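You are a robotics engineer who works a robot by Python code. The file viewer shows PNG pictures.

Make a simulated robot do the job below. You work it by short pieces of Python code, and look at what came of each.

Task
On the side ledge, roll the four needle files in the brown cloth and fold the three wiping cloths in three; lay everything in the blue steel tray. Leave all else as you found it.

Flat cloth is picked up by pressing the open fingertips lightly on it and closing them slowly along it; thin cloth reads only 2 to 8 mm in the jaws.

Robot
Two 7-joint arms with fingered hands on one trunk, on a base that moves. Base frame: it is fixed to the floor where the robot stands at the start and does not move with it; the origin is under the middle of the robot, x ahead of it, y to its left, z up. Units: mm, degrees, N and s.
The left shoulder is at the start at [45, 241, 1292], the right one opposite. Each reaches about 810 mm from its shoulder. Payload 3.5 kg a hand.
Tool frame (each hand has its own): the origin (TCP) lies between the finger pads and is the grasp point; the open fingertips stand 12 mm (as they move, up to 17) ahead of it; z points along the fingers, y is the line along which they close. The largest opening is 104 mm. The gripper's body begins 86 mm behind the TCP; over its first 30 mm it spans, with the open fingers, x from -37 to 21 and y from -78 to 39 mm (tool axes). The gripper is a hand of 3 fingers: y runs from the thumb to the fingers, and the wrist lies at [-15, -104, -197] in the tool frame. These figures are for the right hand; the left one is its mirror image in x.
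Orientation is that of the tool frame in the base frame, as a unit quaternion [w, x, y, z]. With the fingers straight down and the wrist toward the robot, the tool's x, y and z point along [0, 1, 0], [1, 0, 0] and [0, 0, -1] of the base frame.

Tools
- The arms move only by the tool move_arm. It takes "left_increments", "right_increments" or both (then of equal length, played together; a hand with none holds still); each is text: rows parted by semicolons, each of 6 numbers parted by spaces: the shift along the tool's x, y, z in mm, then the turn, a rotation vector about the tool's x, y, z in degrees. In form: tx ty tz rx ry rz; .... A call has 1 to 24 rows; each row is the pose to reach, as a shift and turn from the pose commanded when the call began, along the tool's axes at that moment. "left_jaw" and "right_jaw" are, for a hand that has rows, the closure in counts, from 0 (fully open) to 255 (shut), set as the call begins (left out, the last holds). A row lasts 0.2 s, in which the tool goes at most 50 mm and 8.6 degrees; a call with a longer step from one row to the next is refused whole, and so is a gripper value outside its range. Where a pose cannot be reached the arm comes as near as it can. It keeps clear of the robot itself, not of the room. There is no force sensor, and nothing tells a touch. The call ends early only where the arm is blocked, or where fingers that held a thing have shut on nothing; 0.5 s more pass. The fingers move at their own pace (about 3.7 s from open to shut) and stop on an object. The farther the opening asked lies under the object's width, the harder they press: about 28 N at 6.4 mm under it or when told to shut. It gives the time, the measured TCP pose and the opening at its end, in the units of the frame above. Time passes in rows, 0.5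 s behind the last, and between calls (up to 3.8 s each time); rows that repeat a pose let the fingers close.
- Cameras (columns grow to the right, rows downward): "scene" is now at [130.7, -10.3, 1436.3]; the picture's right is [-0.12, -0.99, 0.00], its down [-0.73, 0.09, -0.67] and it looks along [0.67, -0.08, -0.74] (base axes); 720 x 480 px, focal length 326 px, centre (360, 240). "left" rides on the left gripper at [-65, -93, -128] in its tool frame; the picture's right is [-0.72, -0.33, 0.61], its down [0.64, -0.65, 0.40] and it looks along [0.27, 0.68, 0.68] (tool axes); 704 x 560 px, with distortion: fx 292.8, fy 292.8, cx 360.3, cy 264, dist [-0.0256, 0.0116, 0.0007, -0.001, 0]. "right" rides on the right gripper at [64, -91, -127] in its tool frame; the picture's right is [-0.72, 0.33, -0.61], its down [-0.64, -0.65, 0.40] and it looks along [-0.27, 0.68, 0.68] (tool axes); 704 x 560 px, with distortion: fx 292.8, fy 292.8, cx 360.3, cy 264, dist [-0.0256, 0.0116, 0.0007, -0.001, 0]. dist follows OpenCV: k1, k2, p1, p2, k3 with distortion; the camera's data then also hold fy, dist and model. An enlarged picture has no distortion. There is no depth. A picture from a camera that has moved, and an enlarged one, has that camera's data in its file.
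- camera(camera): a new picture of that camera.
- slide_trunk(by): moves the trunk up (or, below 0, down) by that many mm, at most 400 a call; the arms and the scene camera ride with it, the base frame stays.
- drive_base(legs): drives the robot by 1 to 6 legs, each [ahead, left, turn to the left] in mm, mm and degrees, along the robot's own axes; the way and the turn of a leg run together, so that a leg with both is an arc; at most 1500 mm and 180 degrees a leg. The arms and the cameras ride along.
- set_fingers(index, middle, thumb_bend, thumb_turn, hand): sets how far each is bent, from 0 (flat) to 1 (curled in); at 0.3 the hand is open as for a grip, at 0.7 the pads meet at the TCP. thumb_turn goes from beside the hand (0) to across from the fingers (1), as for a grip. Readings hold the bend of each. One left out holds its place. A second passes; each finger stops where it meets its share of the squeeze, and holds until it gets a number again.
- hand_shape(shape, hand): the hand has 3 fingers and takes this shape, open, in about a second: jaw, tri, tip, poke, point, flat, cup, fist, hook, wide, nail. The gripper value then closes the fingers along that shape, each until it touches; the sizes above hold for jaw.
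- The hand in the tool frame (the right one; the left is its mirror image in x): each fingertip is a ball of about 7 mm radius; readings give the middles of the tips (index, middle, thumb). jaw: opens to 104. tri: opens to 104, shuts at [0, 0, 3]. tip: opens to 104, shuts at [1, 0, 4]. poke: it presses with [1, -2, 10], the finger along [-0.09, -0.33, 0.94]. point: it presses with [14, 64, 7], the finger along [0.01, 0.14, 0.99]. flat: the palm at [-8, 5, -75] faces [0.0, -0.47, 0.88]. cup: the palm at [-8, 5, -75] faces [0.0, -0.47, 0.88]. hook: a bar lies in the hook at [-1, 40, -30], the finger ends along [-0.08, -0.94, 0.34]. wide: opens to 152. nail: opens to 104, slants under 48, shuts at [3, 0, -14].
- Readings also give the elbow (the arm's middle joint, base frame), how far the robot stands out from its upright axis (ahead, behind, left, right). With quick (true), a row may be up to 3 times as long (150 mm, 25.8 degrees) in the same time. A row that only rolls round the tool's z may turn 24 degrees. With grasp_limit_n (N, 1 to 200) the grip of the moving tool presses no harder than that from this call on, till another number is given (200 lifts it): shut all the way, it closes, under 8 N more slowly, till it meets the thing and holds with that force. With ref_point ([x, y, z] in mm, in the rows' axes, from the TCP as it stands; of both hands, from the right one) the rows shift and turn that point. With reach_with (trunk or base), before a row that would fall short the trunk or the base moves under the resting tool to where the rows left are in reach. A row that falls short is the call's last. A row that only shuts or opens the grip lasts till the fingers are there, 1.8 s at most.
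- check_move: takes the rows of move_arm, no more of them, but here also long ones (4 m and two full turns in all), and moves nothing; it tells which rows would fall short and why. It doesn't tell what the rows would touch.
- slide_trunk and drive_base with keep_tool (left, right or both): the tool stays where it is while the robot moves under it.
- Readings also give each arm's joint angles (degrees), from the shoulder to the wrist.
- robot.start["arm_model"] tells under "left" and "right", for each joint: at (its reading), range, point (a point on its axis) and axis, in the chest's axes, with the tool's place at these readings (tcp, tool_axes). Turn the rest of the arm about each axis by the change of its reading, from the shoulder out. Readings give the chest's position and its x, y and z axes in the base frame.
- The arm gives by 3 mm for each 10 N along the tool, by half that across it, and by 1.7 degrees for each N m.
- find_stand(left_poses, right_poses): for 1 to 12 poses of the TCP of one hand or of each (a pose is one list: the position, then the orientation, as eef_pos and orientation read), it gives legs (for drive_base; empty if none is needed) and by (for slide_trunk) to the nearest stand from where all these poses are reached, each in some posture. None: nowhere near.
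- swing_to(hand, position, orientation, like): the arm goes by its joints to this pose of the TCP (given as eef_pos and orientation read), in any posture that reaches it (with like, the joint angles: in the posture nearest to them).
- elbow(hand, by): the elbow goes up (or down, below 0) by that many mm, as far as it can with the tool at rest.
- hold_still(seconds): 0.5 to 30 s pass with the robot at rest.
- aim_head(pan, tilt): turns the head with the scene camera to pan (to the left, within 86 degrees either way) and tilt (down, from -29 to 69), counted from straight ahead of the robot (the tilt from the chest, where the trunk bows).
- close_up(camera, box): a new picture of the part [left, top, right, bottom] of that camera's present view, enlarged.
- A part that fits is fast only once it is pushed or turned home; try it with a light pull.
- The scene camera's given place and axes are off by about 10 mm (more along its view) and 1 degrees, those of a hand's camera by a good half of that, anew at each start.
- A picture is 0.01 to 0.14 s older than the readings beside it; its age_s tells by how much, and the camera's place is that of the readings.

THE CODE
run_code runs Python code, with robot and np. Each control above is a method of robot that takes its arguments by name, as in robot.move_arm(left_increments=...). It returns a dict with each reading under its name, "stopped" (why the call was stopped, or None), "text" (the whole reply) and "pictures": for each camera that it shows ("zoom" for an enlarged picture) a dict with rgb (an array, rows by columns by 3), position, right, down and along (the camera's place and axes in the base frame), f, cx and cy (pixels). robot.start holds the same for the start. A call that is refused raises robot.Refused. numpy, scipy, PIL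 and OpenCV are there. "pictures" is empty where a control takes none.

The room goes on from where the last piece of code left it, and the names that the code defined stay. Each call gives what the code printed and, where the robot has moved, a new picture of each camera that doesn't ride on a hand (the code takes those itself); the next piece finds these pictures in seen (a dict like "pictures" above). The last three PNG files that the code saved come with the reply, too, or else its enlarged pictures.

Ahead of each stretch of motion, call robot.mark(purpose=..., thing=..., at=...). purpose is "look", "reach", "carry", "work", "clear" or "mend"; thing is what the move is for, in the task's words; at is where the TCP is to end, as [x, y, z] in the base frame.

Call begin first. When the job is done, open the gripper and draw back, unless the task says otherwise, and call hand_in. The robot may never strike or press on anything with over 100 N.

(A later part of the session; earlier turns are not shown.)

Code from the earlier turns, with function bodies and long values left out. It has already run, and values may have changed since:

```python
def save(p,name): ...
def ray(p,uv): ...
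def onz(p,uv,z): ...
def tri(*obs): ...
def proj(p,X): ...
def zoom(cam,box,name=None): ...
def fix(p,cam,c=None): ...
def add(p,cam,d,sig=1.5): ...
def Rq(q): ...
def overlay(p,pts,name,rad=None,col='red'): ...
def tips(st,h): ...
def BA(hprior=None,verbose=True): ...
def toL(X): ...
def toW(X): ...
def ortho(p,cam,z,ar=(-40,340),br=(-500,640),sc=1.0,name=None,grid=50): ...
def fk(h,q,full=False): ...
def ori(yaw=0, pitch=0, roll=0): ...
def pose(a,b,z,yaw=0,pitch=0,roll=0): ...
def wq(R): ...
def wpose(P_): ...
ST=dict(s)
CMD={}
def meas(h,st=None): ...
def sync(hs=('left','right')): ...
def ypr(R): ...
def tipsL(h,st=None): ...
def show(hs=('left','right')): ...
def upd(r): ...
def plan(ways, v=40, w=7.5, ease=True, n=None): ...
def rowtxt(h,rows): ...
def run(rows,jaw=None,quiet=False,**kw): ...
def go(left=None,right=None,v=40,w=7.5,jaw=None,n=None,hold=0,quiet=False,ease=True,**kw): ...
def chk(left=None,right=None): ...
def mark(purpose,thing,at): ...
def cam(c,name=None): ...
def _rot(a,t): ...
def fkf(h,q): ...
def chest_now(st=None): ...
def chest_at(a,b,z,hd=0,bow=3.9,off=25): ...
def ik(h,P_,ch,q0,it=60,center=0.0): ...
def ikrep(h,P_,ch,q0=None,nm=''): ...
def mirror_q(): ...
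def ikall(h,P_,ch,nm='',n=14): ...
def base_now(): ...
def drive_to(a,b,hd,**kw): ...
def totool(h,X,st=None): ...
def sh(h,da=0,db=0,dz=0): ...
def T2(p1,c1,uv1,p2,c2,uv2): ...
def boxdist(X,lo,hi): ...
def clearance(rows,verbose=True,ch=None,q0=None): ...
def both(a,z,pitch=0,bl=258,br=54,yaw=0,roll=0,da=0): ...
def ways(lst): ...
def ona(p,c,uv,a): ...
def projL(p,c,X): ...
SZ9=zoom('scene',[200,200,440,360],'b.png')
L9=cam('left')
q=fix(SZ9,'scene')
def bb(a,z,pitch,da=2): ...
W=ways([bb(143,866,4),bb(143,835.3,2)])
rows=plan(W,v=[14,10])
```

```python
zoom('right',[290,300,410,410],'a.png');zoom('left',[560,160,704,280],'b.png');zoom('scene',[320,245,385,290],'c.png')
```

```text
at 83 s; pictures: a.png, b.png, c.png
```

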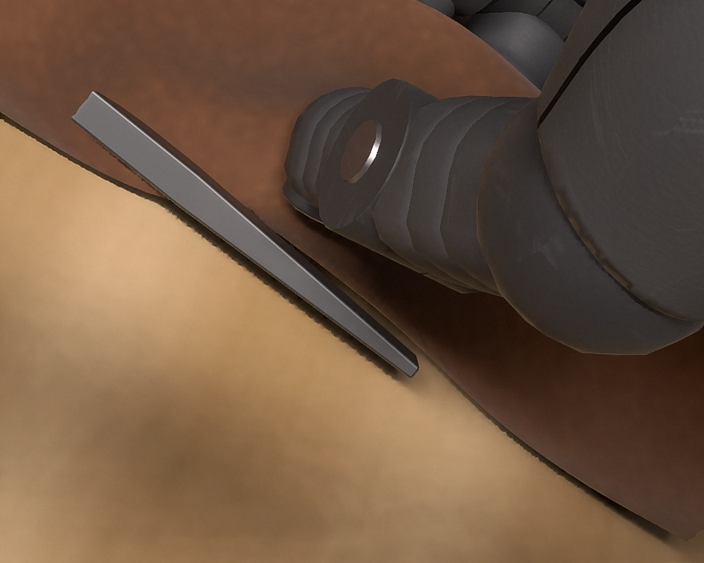

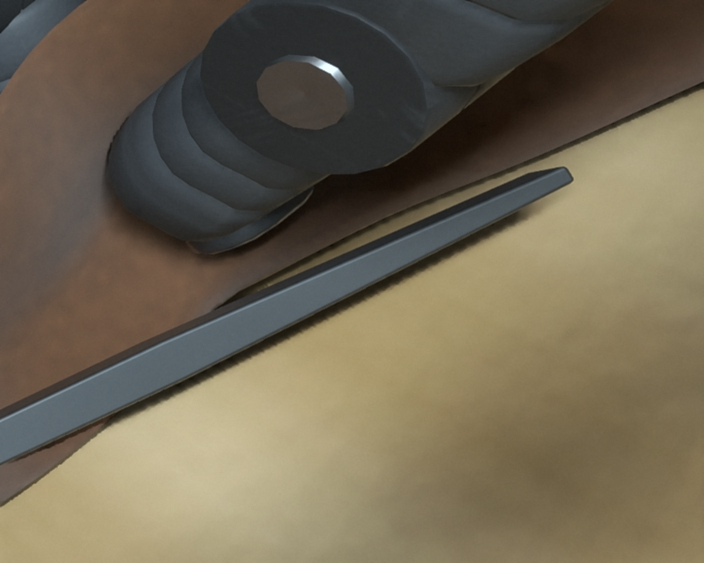

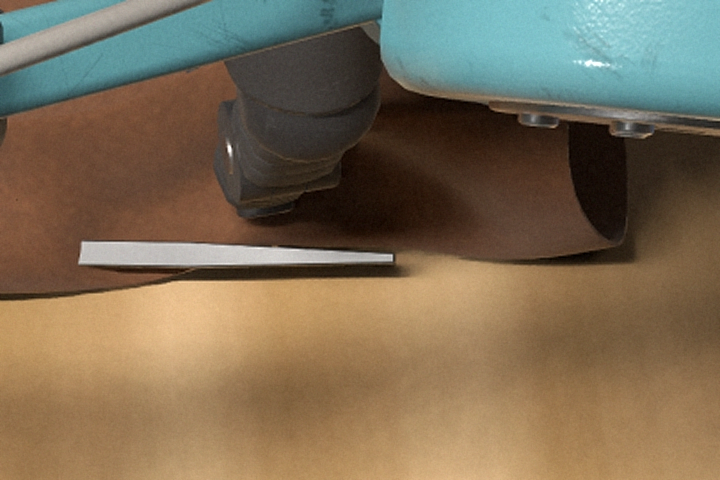

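```python
mark('mend','brown cloth',[150,255,875])
go(left=sh('left',1,0,1),right=sh('right',1,0,2),n=1,hold=1,jaw={'left':160,'right':148},quiet=True)
W=ways([bb(143,860,2),both(150,878,0,bl=262,br=48,roll=4)])
rows=plan(W,v=[14,25]);clearance(rows);run(rows)
zoom('left',[280,100,704,430],'a.png');zoom('right',[0,60,430,430],'b.png');SZ10=zoom('scene',[200,200,440,360],'c.png')
```

```text
left ikerr 0.0 {'shelf': (40, 'wrist', 4), 'ledge': (43, 'knuckle', 0)} q [ 78.  42. -78. 110.  41. -75.  71.] elbow [ -92.  534. 1070.] j6min -75 j4max 111
right ikerr 0.0 {'shelf': (40, 'wrist', 4), 'ledge': (44, 'knuckle', 0)} q [ 80.  28. -81. 105.  38. -81.  78.] elbow [ -53. -242. 1063.] j6min -81 j4max 105
left tcp [149.8 261.5 877.3] ypr [-0.1  0.  -4.1] err [-0.2 -0.5 -0.7] w 38.1 elbow [ -93.3  533.8 1067. ] q [77.0, 41.7, -77.5, 110.1, 40.3, -75.0, 70.8]
right tcp [150.5  47.9 877.2] ypr [-0.   0.1  3.8] err [ 0.5 -0.1 -0.8] w 44.8 elbow [ -53.3 -241.9 1063. ] q [79.6, 27.7, -81.0, 104.3, 37.6, -80.9, 77.9]
at 85 s; pictures: scene, a.png, b.png, c.png
```

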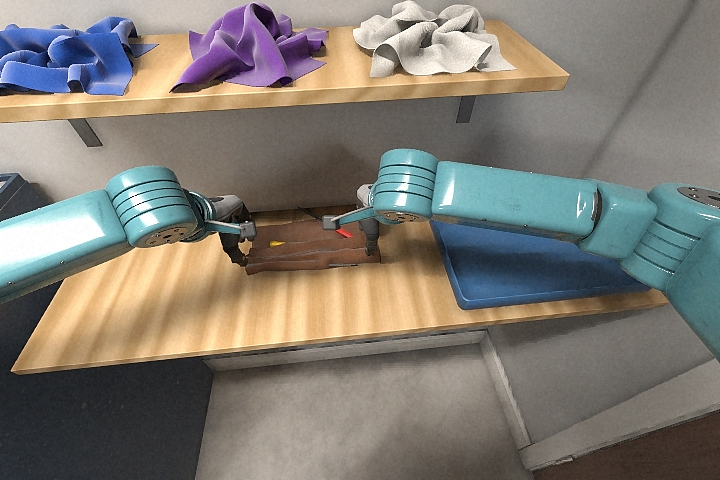

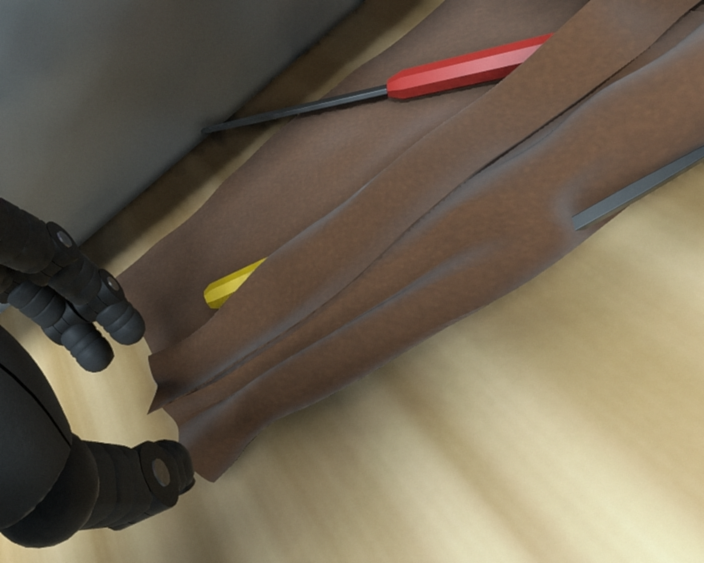

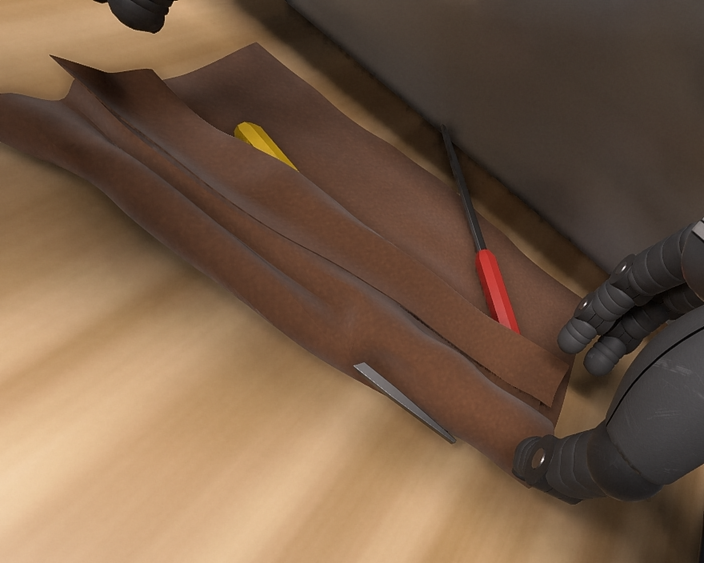

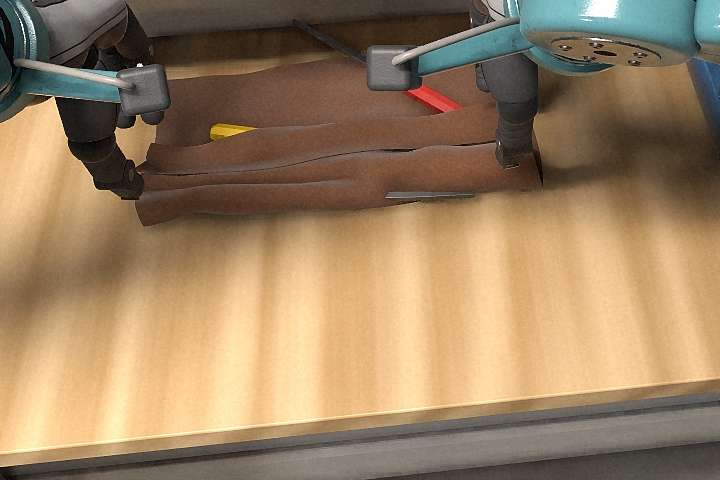

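```python
LZ10=zoom('left',[330,240,490,410],'a.png');RZ10=zoom('right',[240,220,410,390],'b.png');RZ10b=zoom('right',[0,70,170,220],'c.png');L10=cam('left');R10=cam('right')
```

```text
at 85 s; pictures: a.png, b.png, c.png
```

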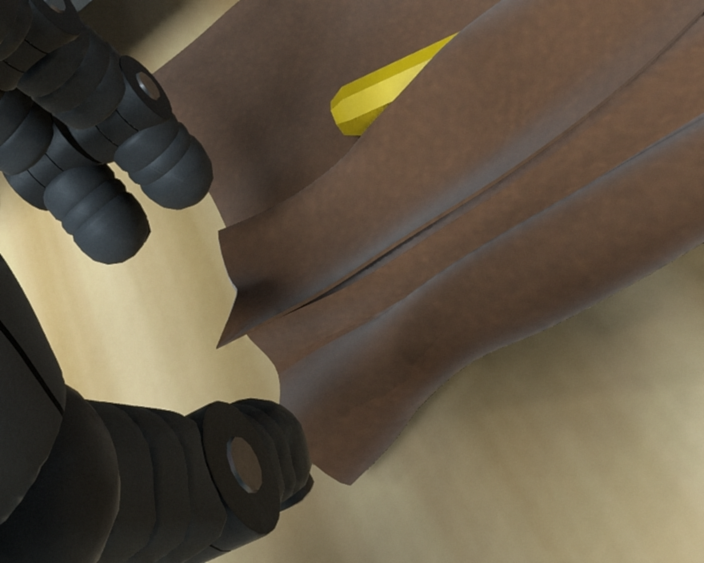

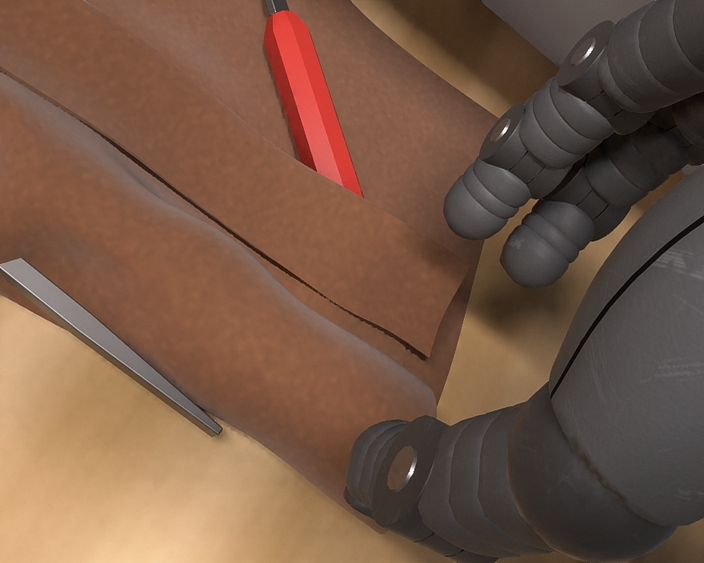

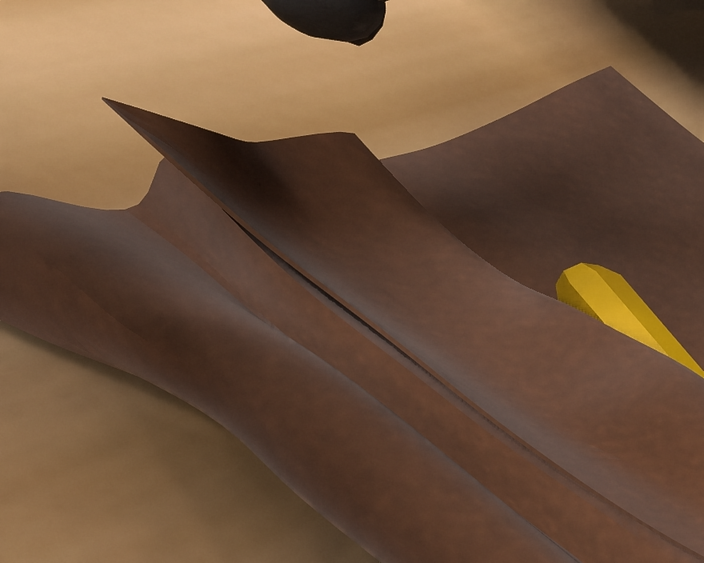

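```python
for a_,b_ in [((217,348),(102,97)),((237,290),(250,142)),((219,231),(355,133)),((350,484),(0,0))][:3]: print(T2(LZ10,'left',a_,RZ10b,'right',b_))
print('yellow end',T2(LZ10,'left',(338,115),RZ10b,'right',(572,280)))
print('far left corner',toL(onz(fix(RZ10b,'right'),(611,67),821)))
for z_ in(826,830,834): print(z_,toL(onz(fix(RZ10,'right'),(427,357),z_)),toL(onz(fix(RZ10,'right'),(468,268),z_)),toL(onz(fix(RZ10,'right'),(350,197),z_)))
save(L10,'a.png');LZ10c=zoom('left',[560,30,704,170],'b.png')
```

```text
(array([160.9, 275.3, 840.8]), np.float64(0.3024597705973963))
(array([175. , 269.4, 832.6]), np.float64(0.7370686513054105))
(array([192.1, 268.5, 829.7]), np.float64(0.306427937312908))
yellow end (array([197.3, 230.6, 828.8]), np.float64(0.8324502180245158))
far left corner [256.  274.3 821. ]
826 [174.3  32.2 826. ] [204.   31.7 826. ] [199.1  68.9 826. ]
830 [171.8  33.7 830. ] [200.8  33.3 830. ] [196.   69.7 830. ]
834 [169.2  35.3 834. ] [197.6  34.9 834. ] [193.   70.5 834. ]
at 85 s; pictures: a.png, b.png
```

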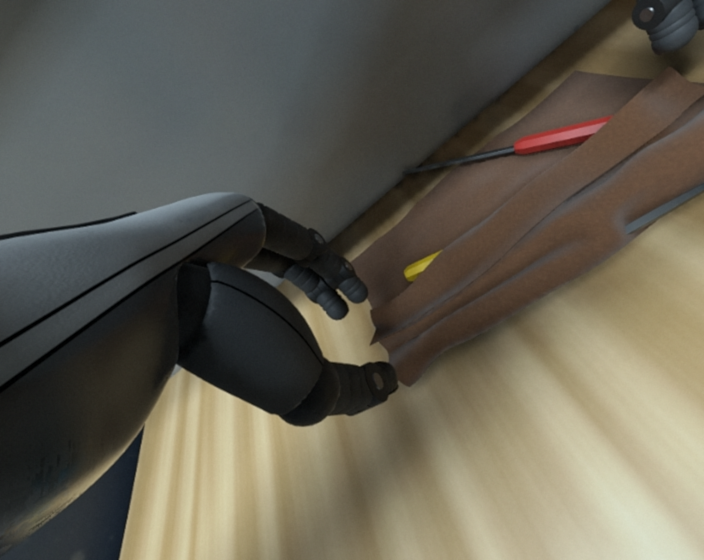

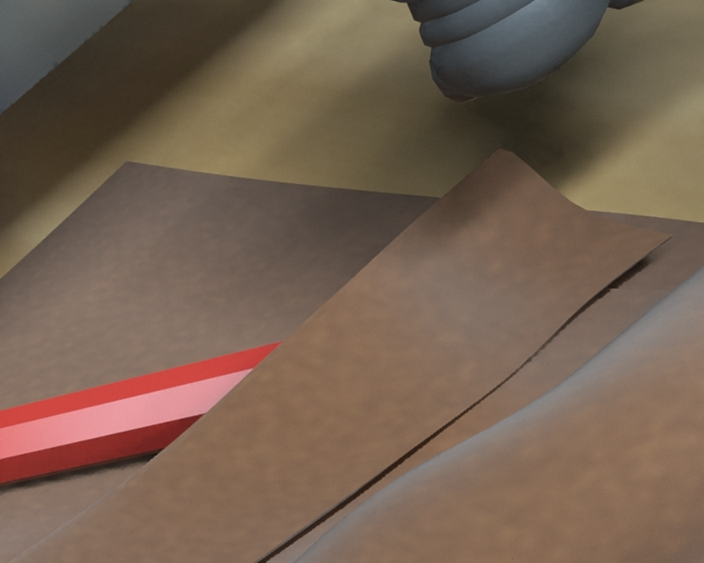

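```python
cr,e=T2(LZ10c,'left',(670,237),RZ10,'right',(427,357));print(cr,e,T2(LZ10c,'left',(505,150),RZ10,'right',(468,268)))
mark('mend','brown cloth',[165,268,844])
go(left=[pose(166,268,862,0,0),pose(166,268,843,0,0)],right=[pose(cr[0]+4,cr[1]+8,862,0,0),pose(cr[0]+4,cr[1]+8,cr[2]+9,0,0)],v=[14,8],jaw={'left':200,'right':200},grasp_limit_n=20)
print(tipsL('left'),tipsL('right'))
zoom('left',[300,240,470,410],'a.png');zoom('right',[240,240,410,410],'b.png')
```

```text
[172.4  33.4 829.3] 0.13554294716619855 (array([191.4,  38.1, 842.2]), np.float64(0.2339242815257606))
left tcp [166.4 268.  841.7] ypr [-0.   0.2  0. ] err [ 0.4  0.  -1.3] w 21.6 elbow [ -87.   519.7 1057. ] q [76.0, 38.5, -81.2, 103.3, 36.3, -72.9, 69.4]
right tcp [177.3  41.6 837.2] ypr [-0.  -0.2 -0.1] err [ 1.   0.2 -1.1] w 22.1 elbow [ -49.1 -224.  1054. ] q [78.6, 24.1, -84.6, 93.9, 35.3, -76.3, 74.4]
[[183.9 262.6 837.7]
 [184.4 279.3 837.2]
 [147.3 268.1 838.9]] [[195.7  47.2 832.4]
 [195.4  30.8 832.9]
 [158.8  41.2 834.3]]
at 87 s; pictures: scene, a.png, b.png
```

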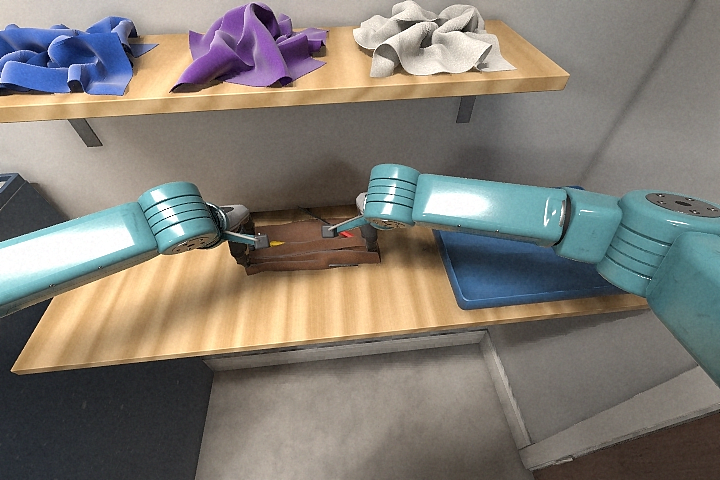

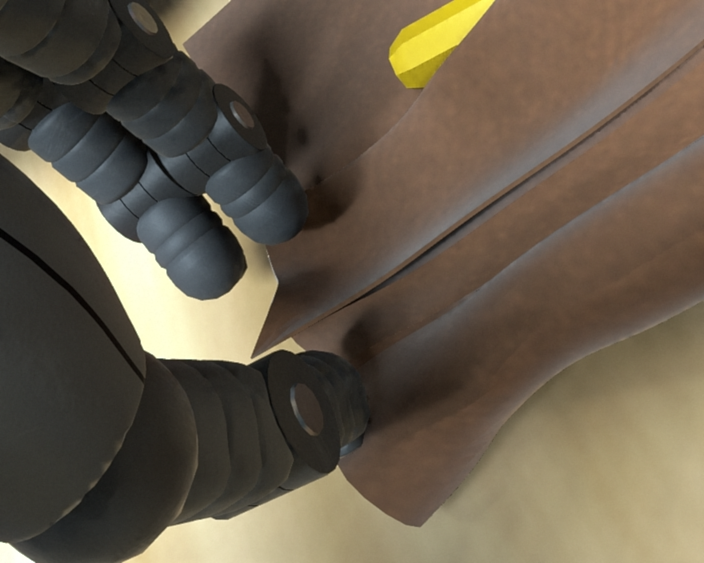

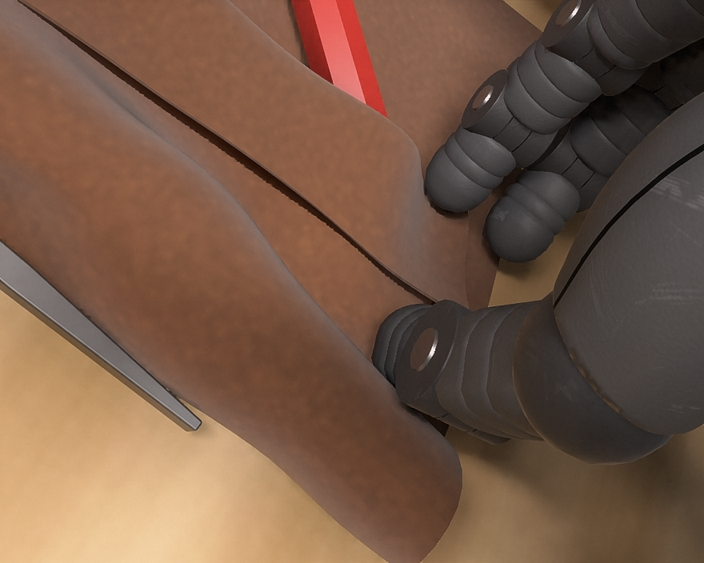

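```python
go(left=CMD['left'],right=sh('right',0,0,1),n=1,hold=2,jaw={'left':255,'right':255},quiet=True)
print(ST['left_grip_width'],ST['right_grip_width'])
go(left=sh('left',-10,0,25),right=sh('right',-14,0,28),v=12)
zoom('left',[280,100,704,430],'a.png');zoom('right',[0,60,430,430],'b.png');zoom('scene',[200,200,440,360],'c.png')
```

```text
0.0 0.0
left tcp [156.7 267.3 866.6] ypr [-0.1  0.2  0. ] err [ 0.7 -0.7 -1.4] w 0.0 elbow [ -86.9  525.7 1066. ] q [77.7, 39.8, -79.6, 107.5, 38.4, -76.7, 69.6]
right tcp [163.4  41.4 866. ] ypr [-0.  -0.2 -0.1] err [ 1.   0.  -1.3] w 0.0 elbow [ -49.  -231.1 1064. ] q [80.4, 25.6, -82.7, 99.7, 37.2, -81.2, 75.2]
at 91 s; pictures: scene, a.png, b.png, c.png
```

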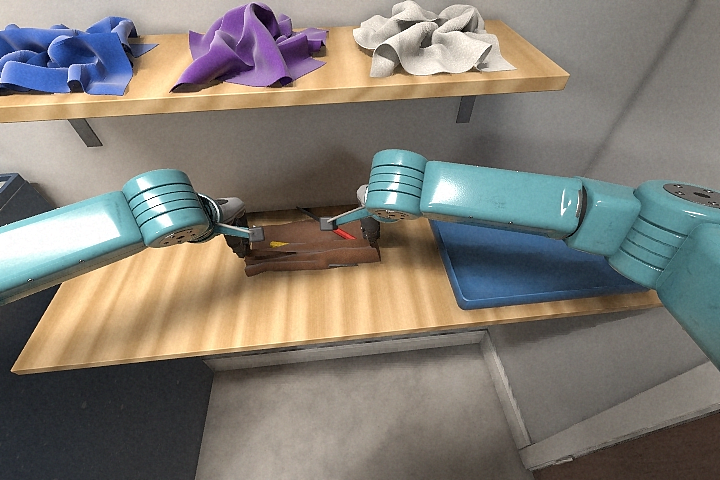

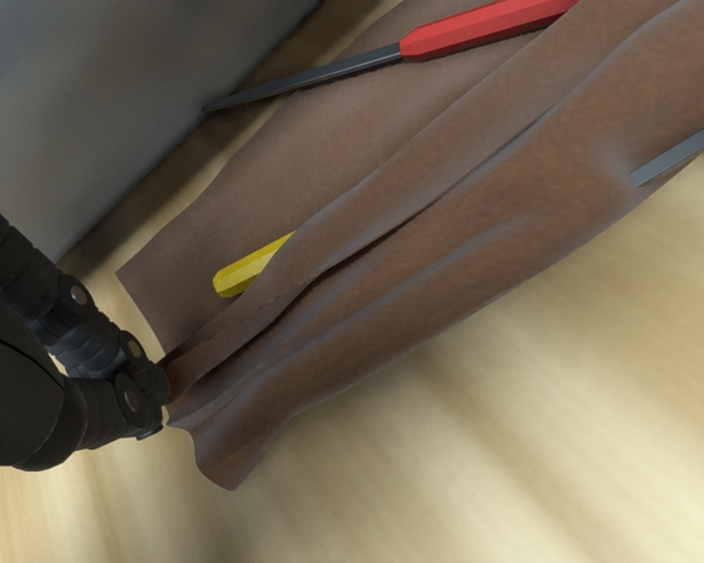

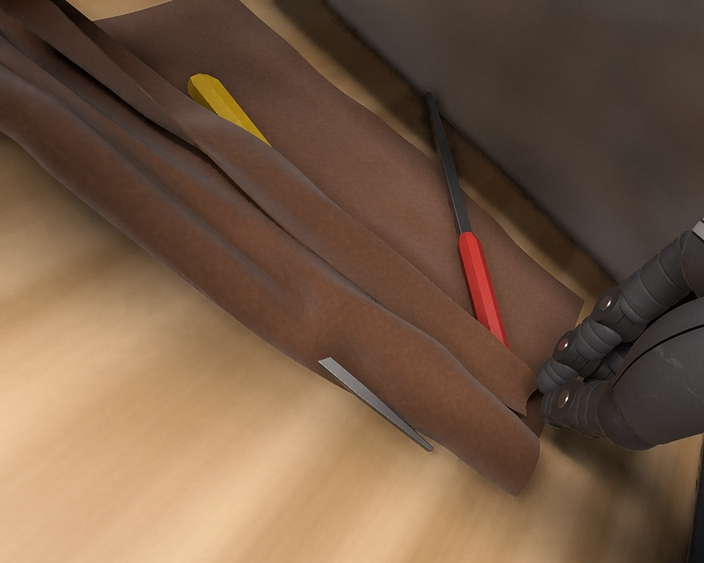

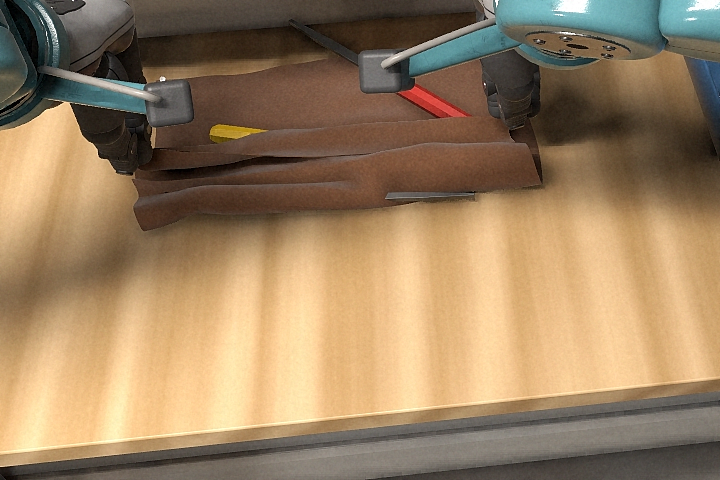

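```python
go(left=[pose(135,272,895,0,6),pose(105,274,905,0,10)],right=[pose(160,38,872),pose(150,35,878)],v=14,jaw={'right':190})
L11=cam('left','a.png');RZ11=zoom('right',[0,60,430,430],'b.png');SZ11=zoom('scene',[200,200,440,360],'c.png')
```

```text
left tcp [105.1 274.  903.7] ypr [-0.1 10.  -0.1] err [ 0.1 -0.  -1.3] w 0.0 elbow [-112.3  557.  1072. ] q [76.9, 47.6, -80.8, 128.5, 27.1, -84.2, 80.1]
right tcp [151.1  35.1 877.3] ypr [-0.  -0.1 -0.1] err [ 1.1  0.1 -0.7] w 25.5 elbow [ -51.5 -241.6 1068. ] q [80.8, 27.7, -81.9, 104.1, 37.9, -83.7, 76.1]
at 94 s; pictures: scene, a.png, b.png, c.png
```

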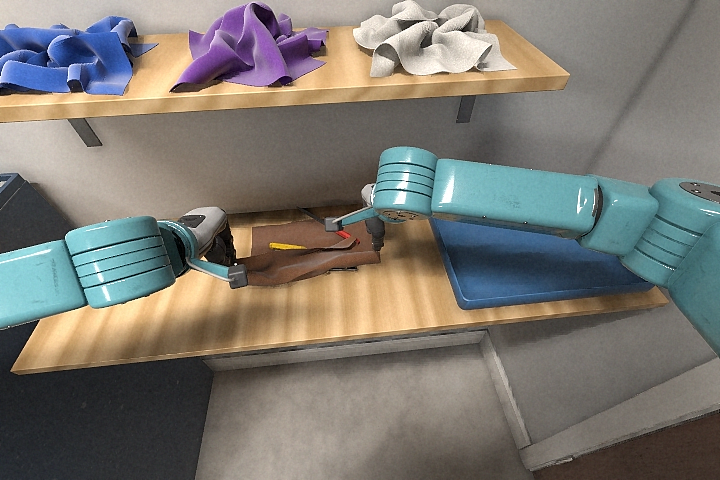

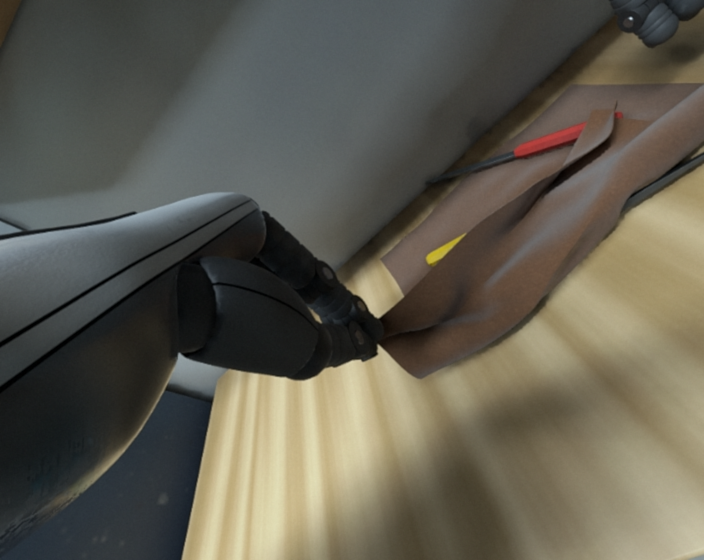

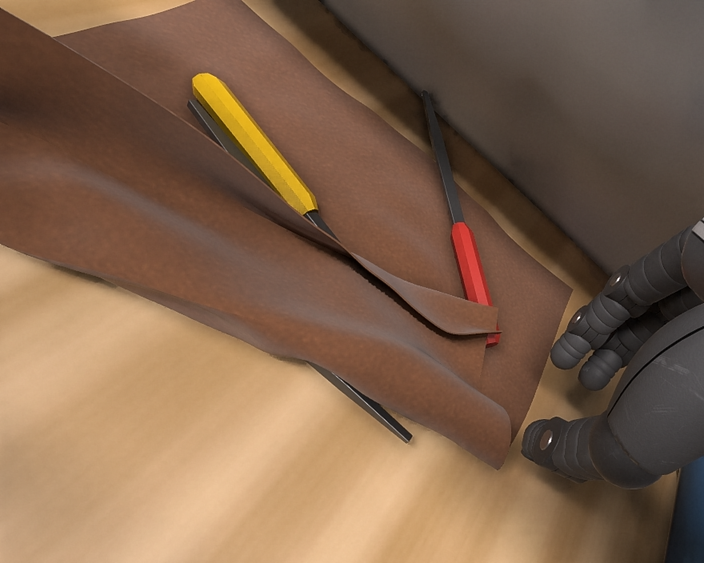

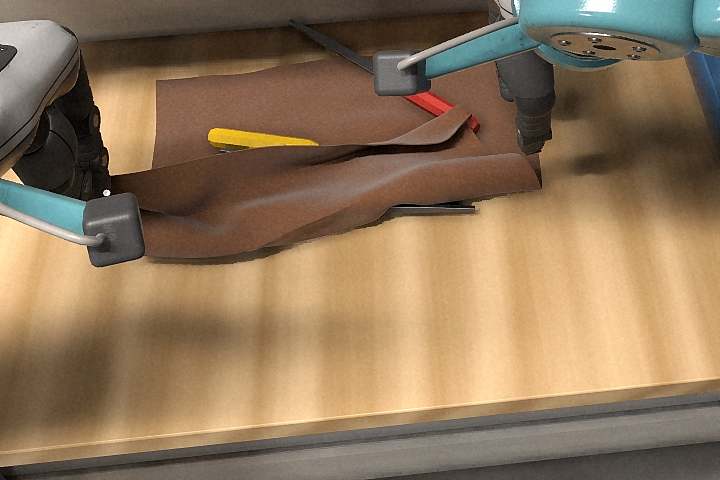

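```python
LZ11=zoom('left',[560,70,660,170],'a.png');RZ11b=zoom('right',[250,240,350,330],'b.png');SZ11b=zoom('scene',[325,222,379,258],'c.png')
print(T2(L11,'left',(617,101),RZ11,'right',(501,332)),T2(SZ11,'scene',(472,115),RZ11,'right',(501,332)))
```

```text
(array([179.4,  64.3, 845.2]), np.float64(0.10137077912769218)) (array([183.3,  63.3, 839.3]), np.float64(0.5728780537522464))
at 94 s; pictures: a.png, b.png, c.png
```

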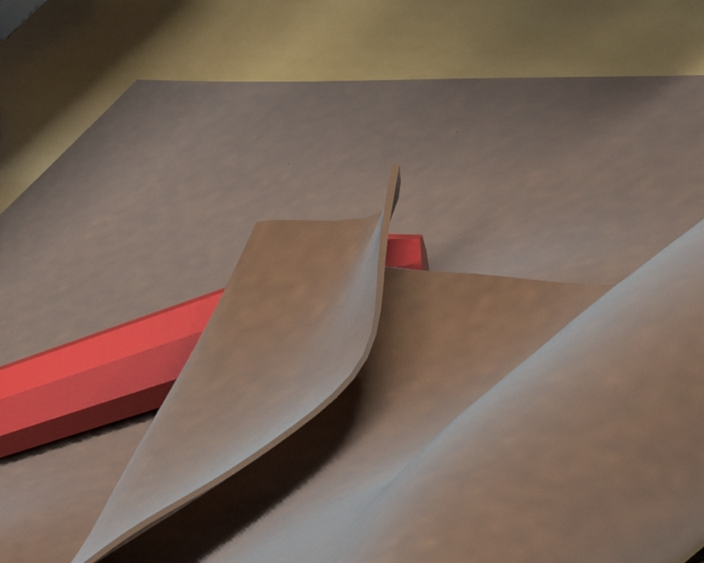

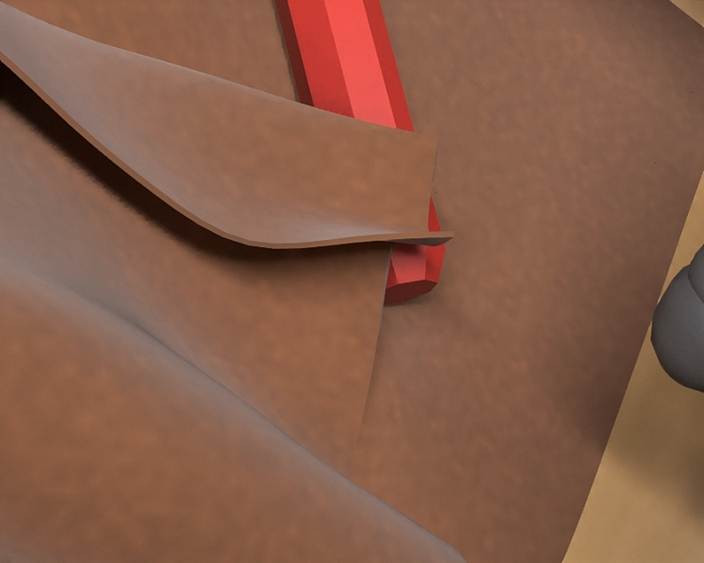

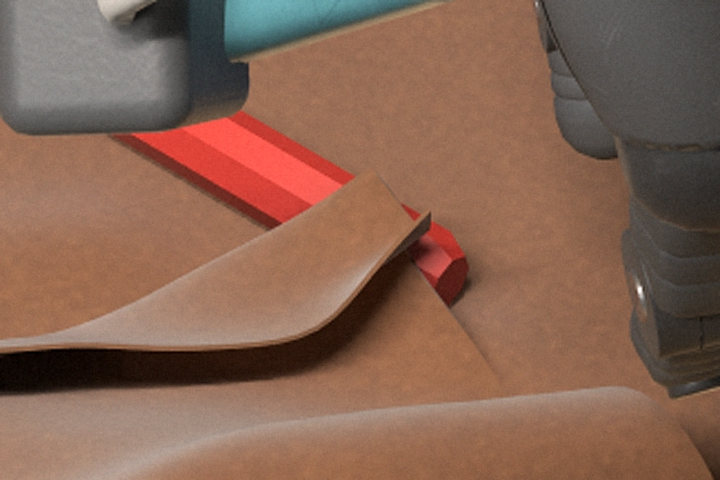

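```python
print(T2(LZ11,'left',(398,165),RZ11b,'right',(453,233)),T2(LZ11,'left',(257,221),RZ11b,'right',(437,137)),T2(LZ11,'left',(365,360),RZ11b,'right',(255,245)))
mark('mend','brown cloth',[178,70,848])
go(right=[pose(176,68,868),pose(178,70,848)],v=[20,8],jaw={'right':200},quiet=True)
zoom('right',[270,270,410,400],'a.png')
go(right=CMD['right'],n=1,hold=2,jaw={'right':255},quiet=True)
go(right=sh('right',-14,-6,24),v=12)
zoom('right',[100,120,430,430],'b.png');cam('left','c.png')
```

```text
(array([179.1,  64.2, 846.4]), np.float64(0.3512838986038026)) (array([191.6,  71.4, 842.9]), np.float64(0.15456402217123585)) (array([168.8,  80.3, 834.7]), np.float64(0.27296073845056973))
right tcp [165.1  64.1 870.6] ypr [-0.  -0.1 -0.1] err [ 1.1  0.1 -1.4] w 0.0 elbow [ -41.1 -211.6 1065. ] q [81.1, 21.6, -82.7, 97.0, 37.2, -82.5, 75.8]
at 100 s; pictures: scene, a.png, b.png, c.png
```

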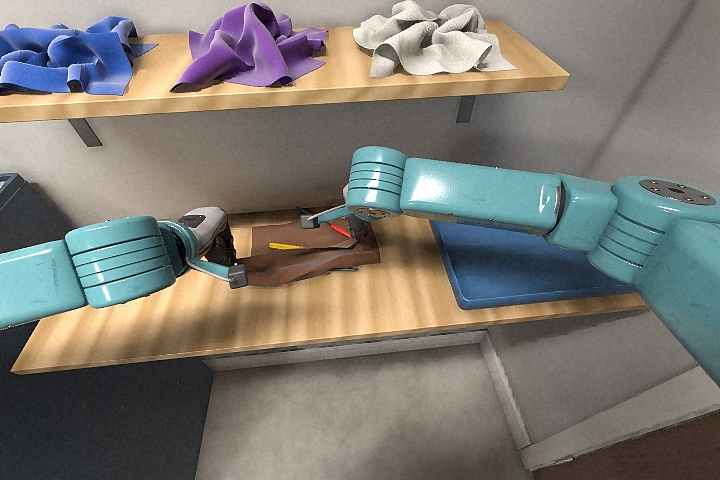

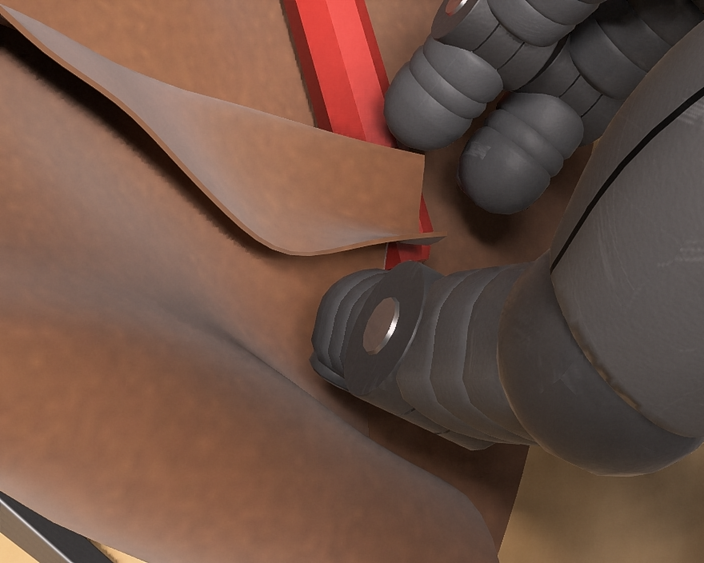

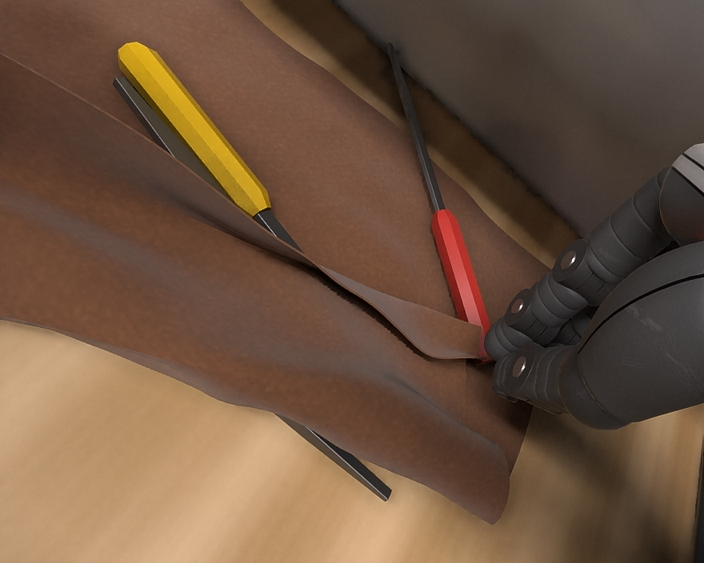

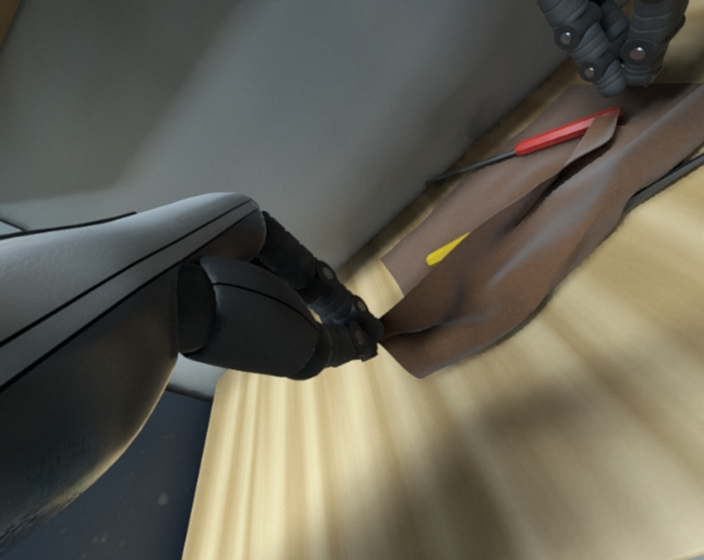

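```python
L12=cam('left');R12=cam('right','a.png');LZ12=zoom('left',[400,60,680,290],'b.png');RZ12=zoom('right',[100,120,430,430],'c.png')
```

```text
at 100 s; pictures: a.png, b.png, c.png
```

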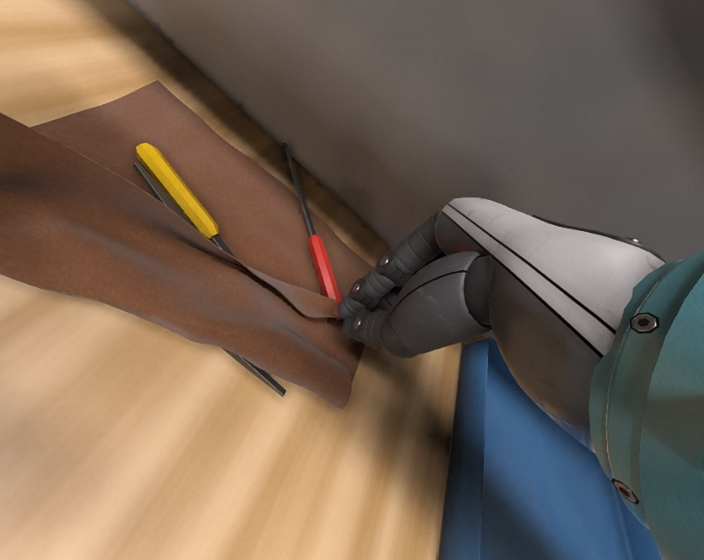

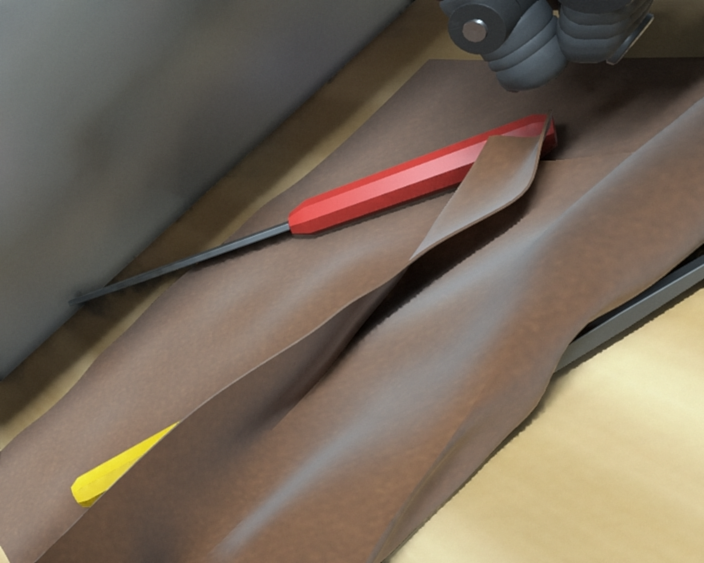

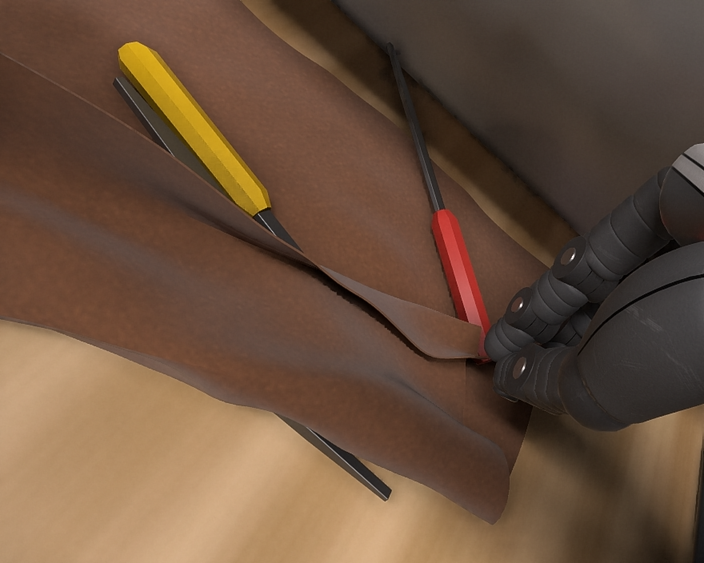

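```python
rt,e=T2(LZ12,'left',(77,299),RZ12,'right',(390,45));rj,e2=T2(LZ12,'left',(290,225),RZ12,'right',(438,212));print(rt,e,rj,e2)
q=fix(RZ12,'right')
print('yellow',toL(onz(q,(128,53),829)),toL(onz(q,(262,212),829)),'black tip',toL(onz(q,(116,80),825)),toL(onz(q,(175,155),826)),'green blade',toL(onz(q,(388,495),823)),toL(onz(q,(290,420),824)))
q=fix(R12,'right');print('far edge',[toL(onz(q,uv,821)) for uv in [(158,81),(225,143),(320,220),(365,260)]])
```

```text
[293.7 180.8 830.3] 0.7949453282023209 [232.1 112.4 828.4] 0.19270217383659552
yellow [192.3 230.2 829. ] [175.1 162.5 829. ] black tip [183.3 226.1 825. ] [173.6 195.5 826. ] green blade [121.1  67.6 823. ] [123.5 110.  824. ]
far edge [array([255.8, 273.9, 821. ]), array([253.6, 211.6, 821. ]), array([260.4, 114.1, 821. ]), array([260.7,  57.3, 821. ])]
at 100 s; pictures: none, as the robot has not moved
```

```python
mark('mend','red needle file',[220,99,835])
rows=plan({'right':[pose(205,88,868,-30),pose(220,99,856,-42),pose(220,99,835.8,-42)]},v=[30,20,10]);clearance(rows);run(rows,jaw={'right':185})
zoom('right',[230,240,450,420],'a.png')
go(right=CMD['right'],n=1,hold=3,jaw={'right':255},grasp_limit_n=12)
go(right=[pose(217,97,850,-40),pose(218,112,854,-10),pose(219,119,848,2)],v=[10,20,14])
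RZ13=zoom('right',[100,120,430,430],'b.png');LZ13=zoom('left',[400,60,680,290],'c.png')
```

```text
right ikerr 0.0 {'shelf': (23, 'wrist', 3), 'ledge': (35, 'knuckle', 8), 'wall': (40, 'knuckle', 8)} q [ 80.  -7. -81.  52.  31. -93. 100.] elbow [ -38.  -63. 1060.] j6min -96 j4max 95
right tcp [220.7  99.  834.2] ypr [-42.    0.1   0.1] err [ 0.7 -0.  -1.6] w 28.6 elbow [ -36.1  -62.8 1067. ] q [82.0, -6.7, -85.2, 51.3, 35.5, -91.6, 101.7]
right tcp [220.9  98.7 834.7] ypr [-41.9   0.1   0.1] err [ 0.9 -0.3 -1.1] w 6.2 elbow [ -35.9  -63.8 1068.1] q [82.1, -6.7, -85.2, 51.4, 35.5, -91.6, 101.6]
right tcp [219.7 118.7 846.2] ypr [ 1.8 -0.2 -0.3] err [ 0.7 -0.3 -1.8] w 6.2 elbow [ -26.9 -137.3 1072. ] q [83.5, 7.4, -87.1, 71.7, 39.9, -70.8, 70.0]
at 107 s; pictures: scene, a.png, b.png, c.png
```

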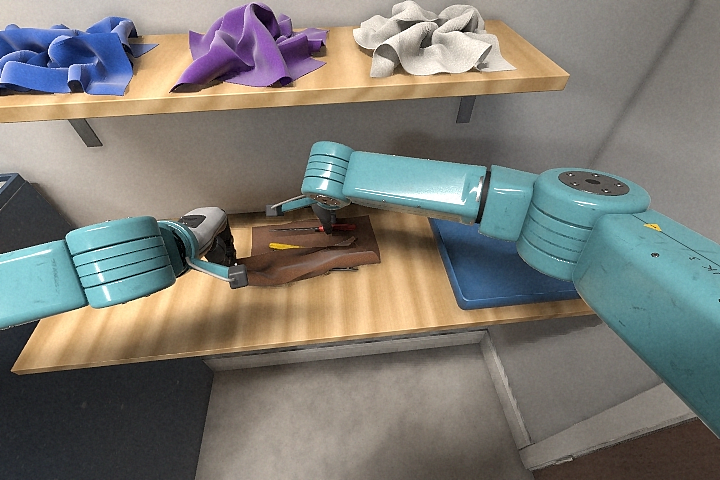

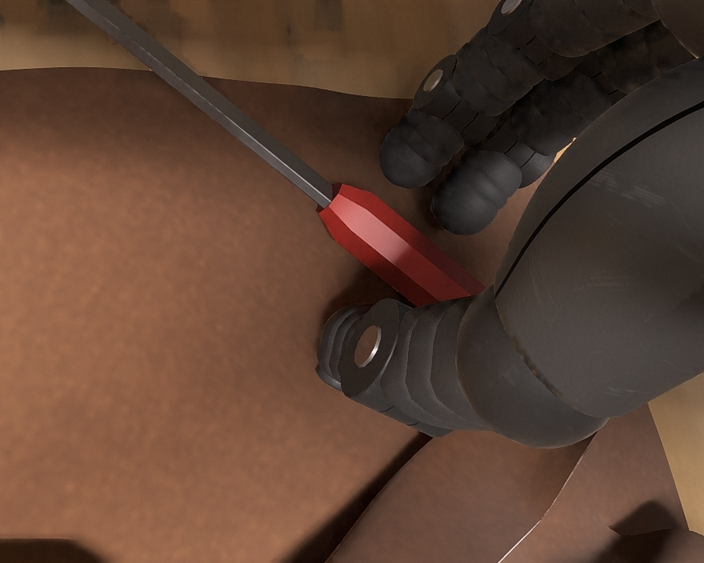

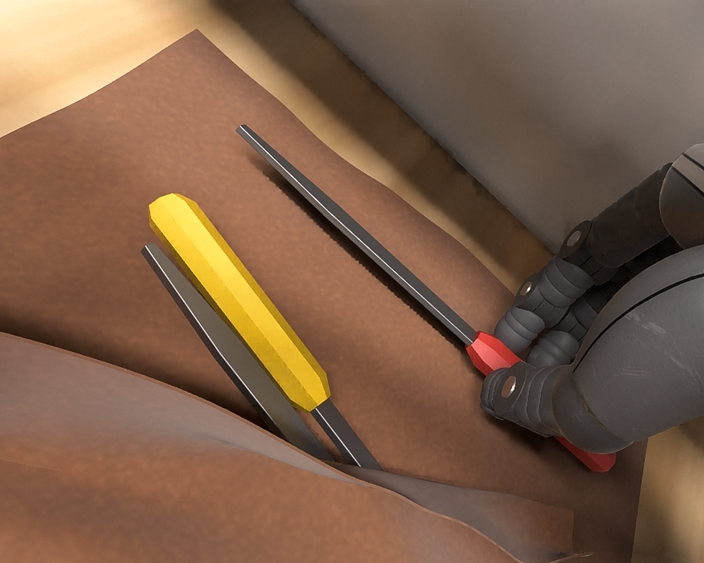

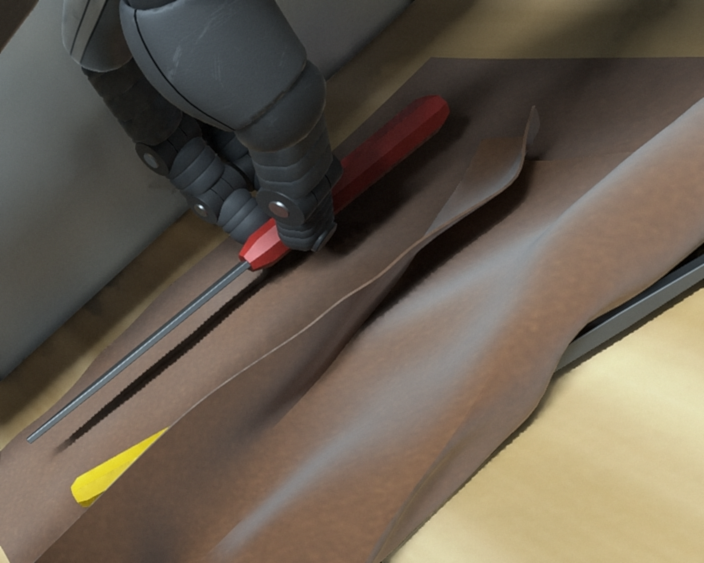

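```python
go(right=[pose(219,119,837.5,3)],v=8,quiet=True)
go(right=CMD['right'],n=1,hold=2,jaw={'right':192},quiet=True)
mark('mend','brown cloth',[182,70,840])
go(right=[pose(217,116,860,2),pose(185,72,868)],v=[14,25],quiet=True)
LZ14=zoom('left',[560,70,660,170],'a.png');RZ14=zoom('right',[280,270,400,380],'b.png')
```

```text
at 111 s; pictures: scene, a.png, b.png
```

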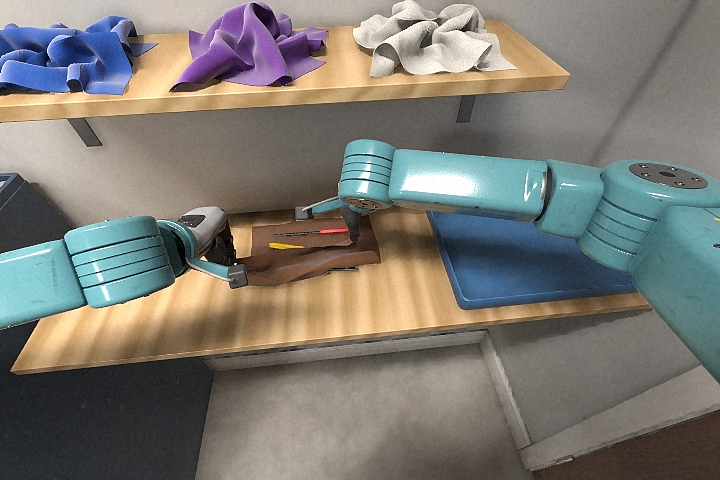

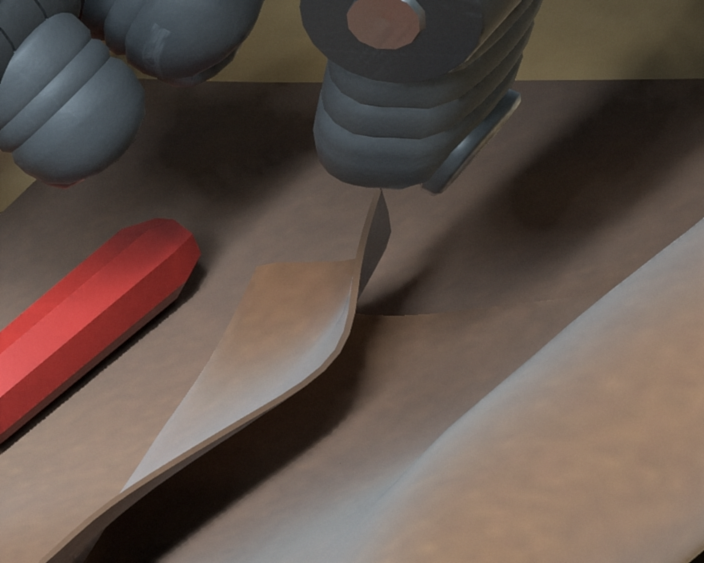

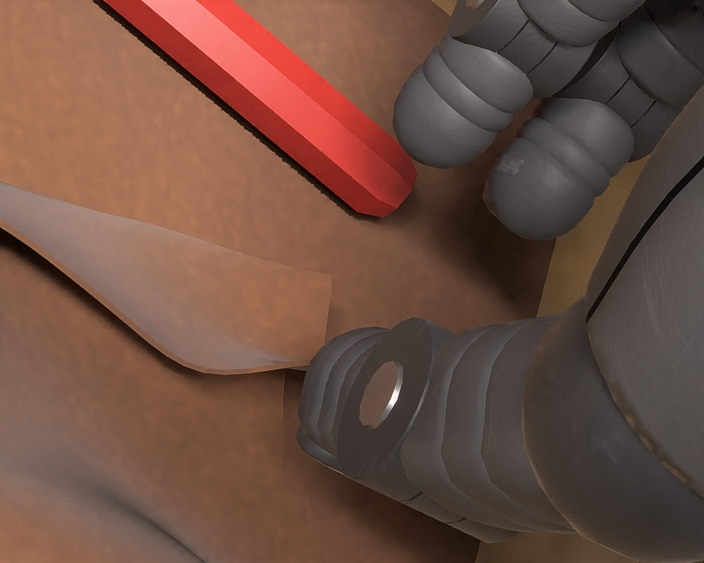

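```python
print(T2(LZ14,'left',(257,266),RZ14,'right',(331,275)),T2(LZ14,'left',(340,355),RZ14,'right',(205,373)))
go(right=[pose(181,75,855),pose(181,76,837.5)],v=[14,8],quiet=True)
zoom('right',[270,270,410,400],'a.png')
go(right=CMD['right'],n=1,hold=2,jaw={'right':255},grasp_limit_n=20,quiet=True)
print(ST['right_fingertips'])
go(right=sh('right',-16,-6,30),v=12)
zoom('right',[100,120,430,430],'b.png');cam('left','c.png')
```

```text
(array([194.8,  70.3, 833.9]), np.float64(0.0776834081925545)) (array([171.2,  80.6, 835.3]), np.float64(0.13224133641037508))
[[5.8, 1.2, 4.2], [-11.2, 1.3, 3.3], [-2.1, 1.5, 1.1]]
right tcp [166.2  70.  866.5] ypr [ 0.1 -0.2 -0.1] err [ 1.2 -0.  -1. ] w 0.0 elbow [ -36.8 -206.8 1074. ] q [83.4, 20.7, -86.2, 95.7, 38.8, -80.6, 77.9]
at 116 s; pictures: scene, a.png, b.png, c.png
```

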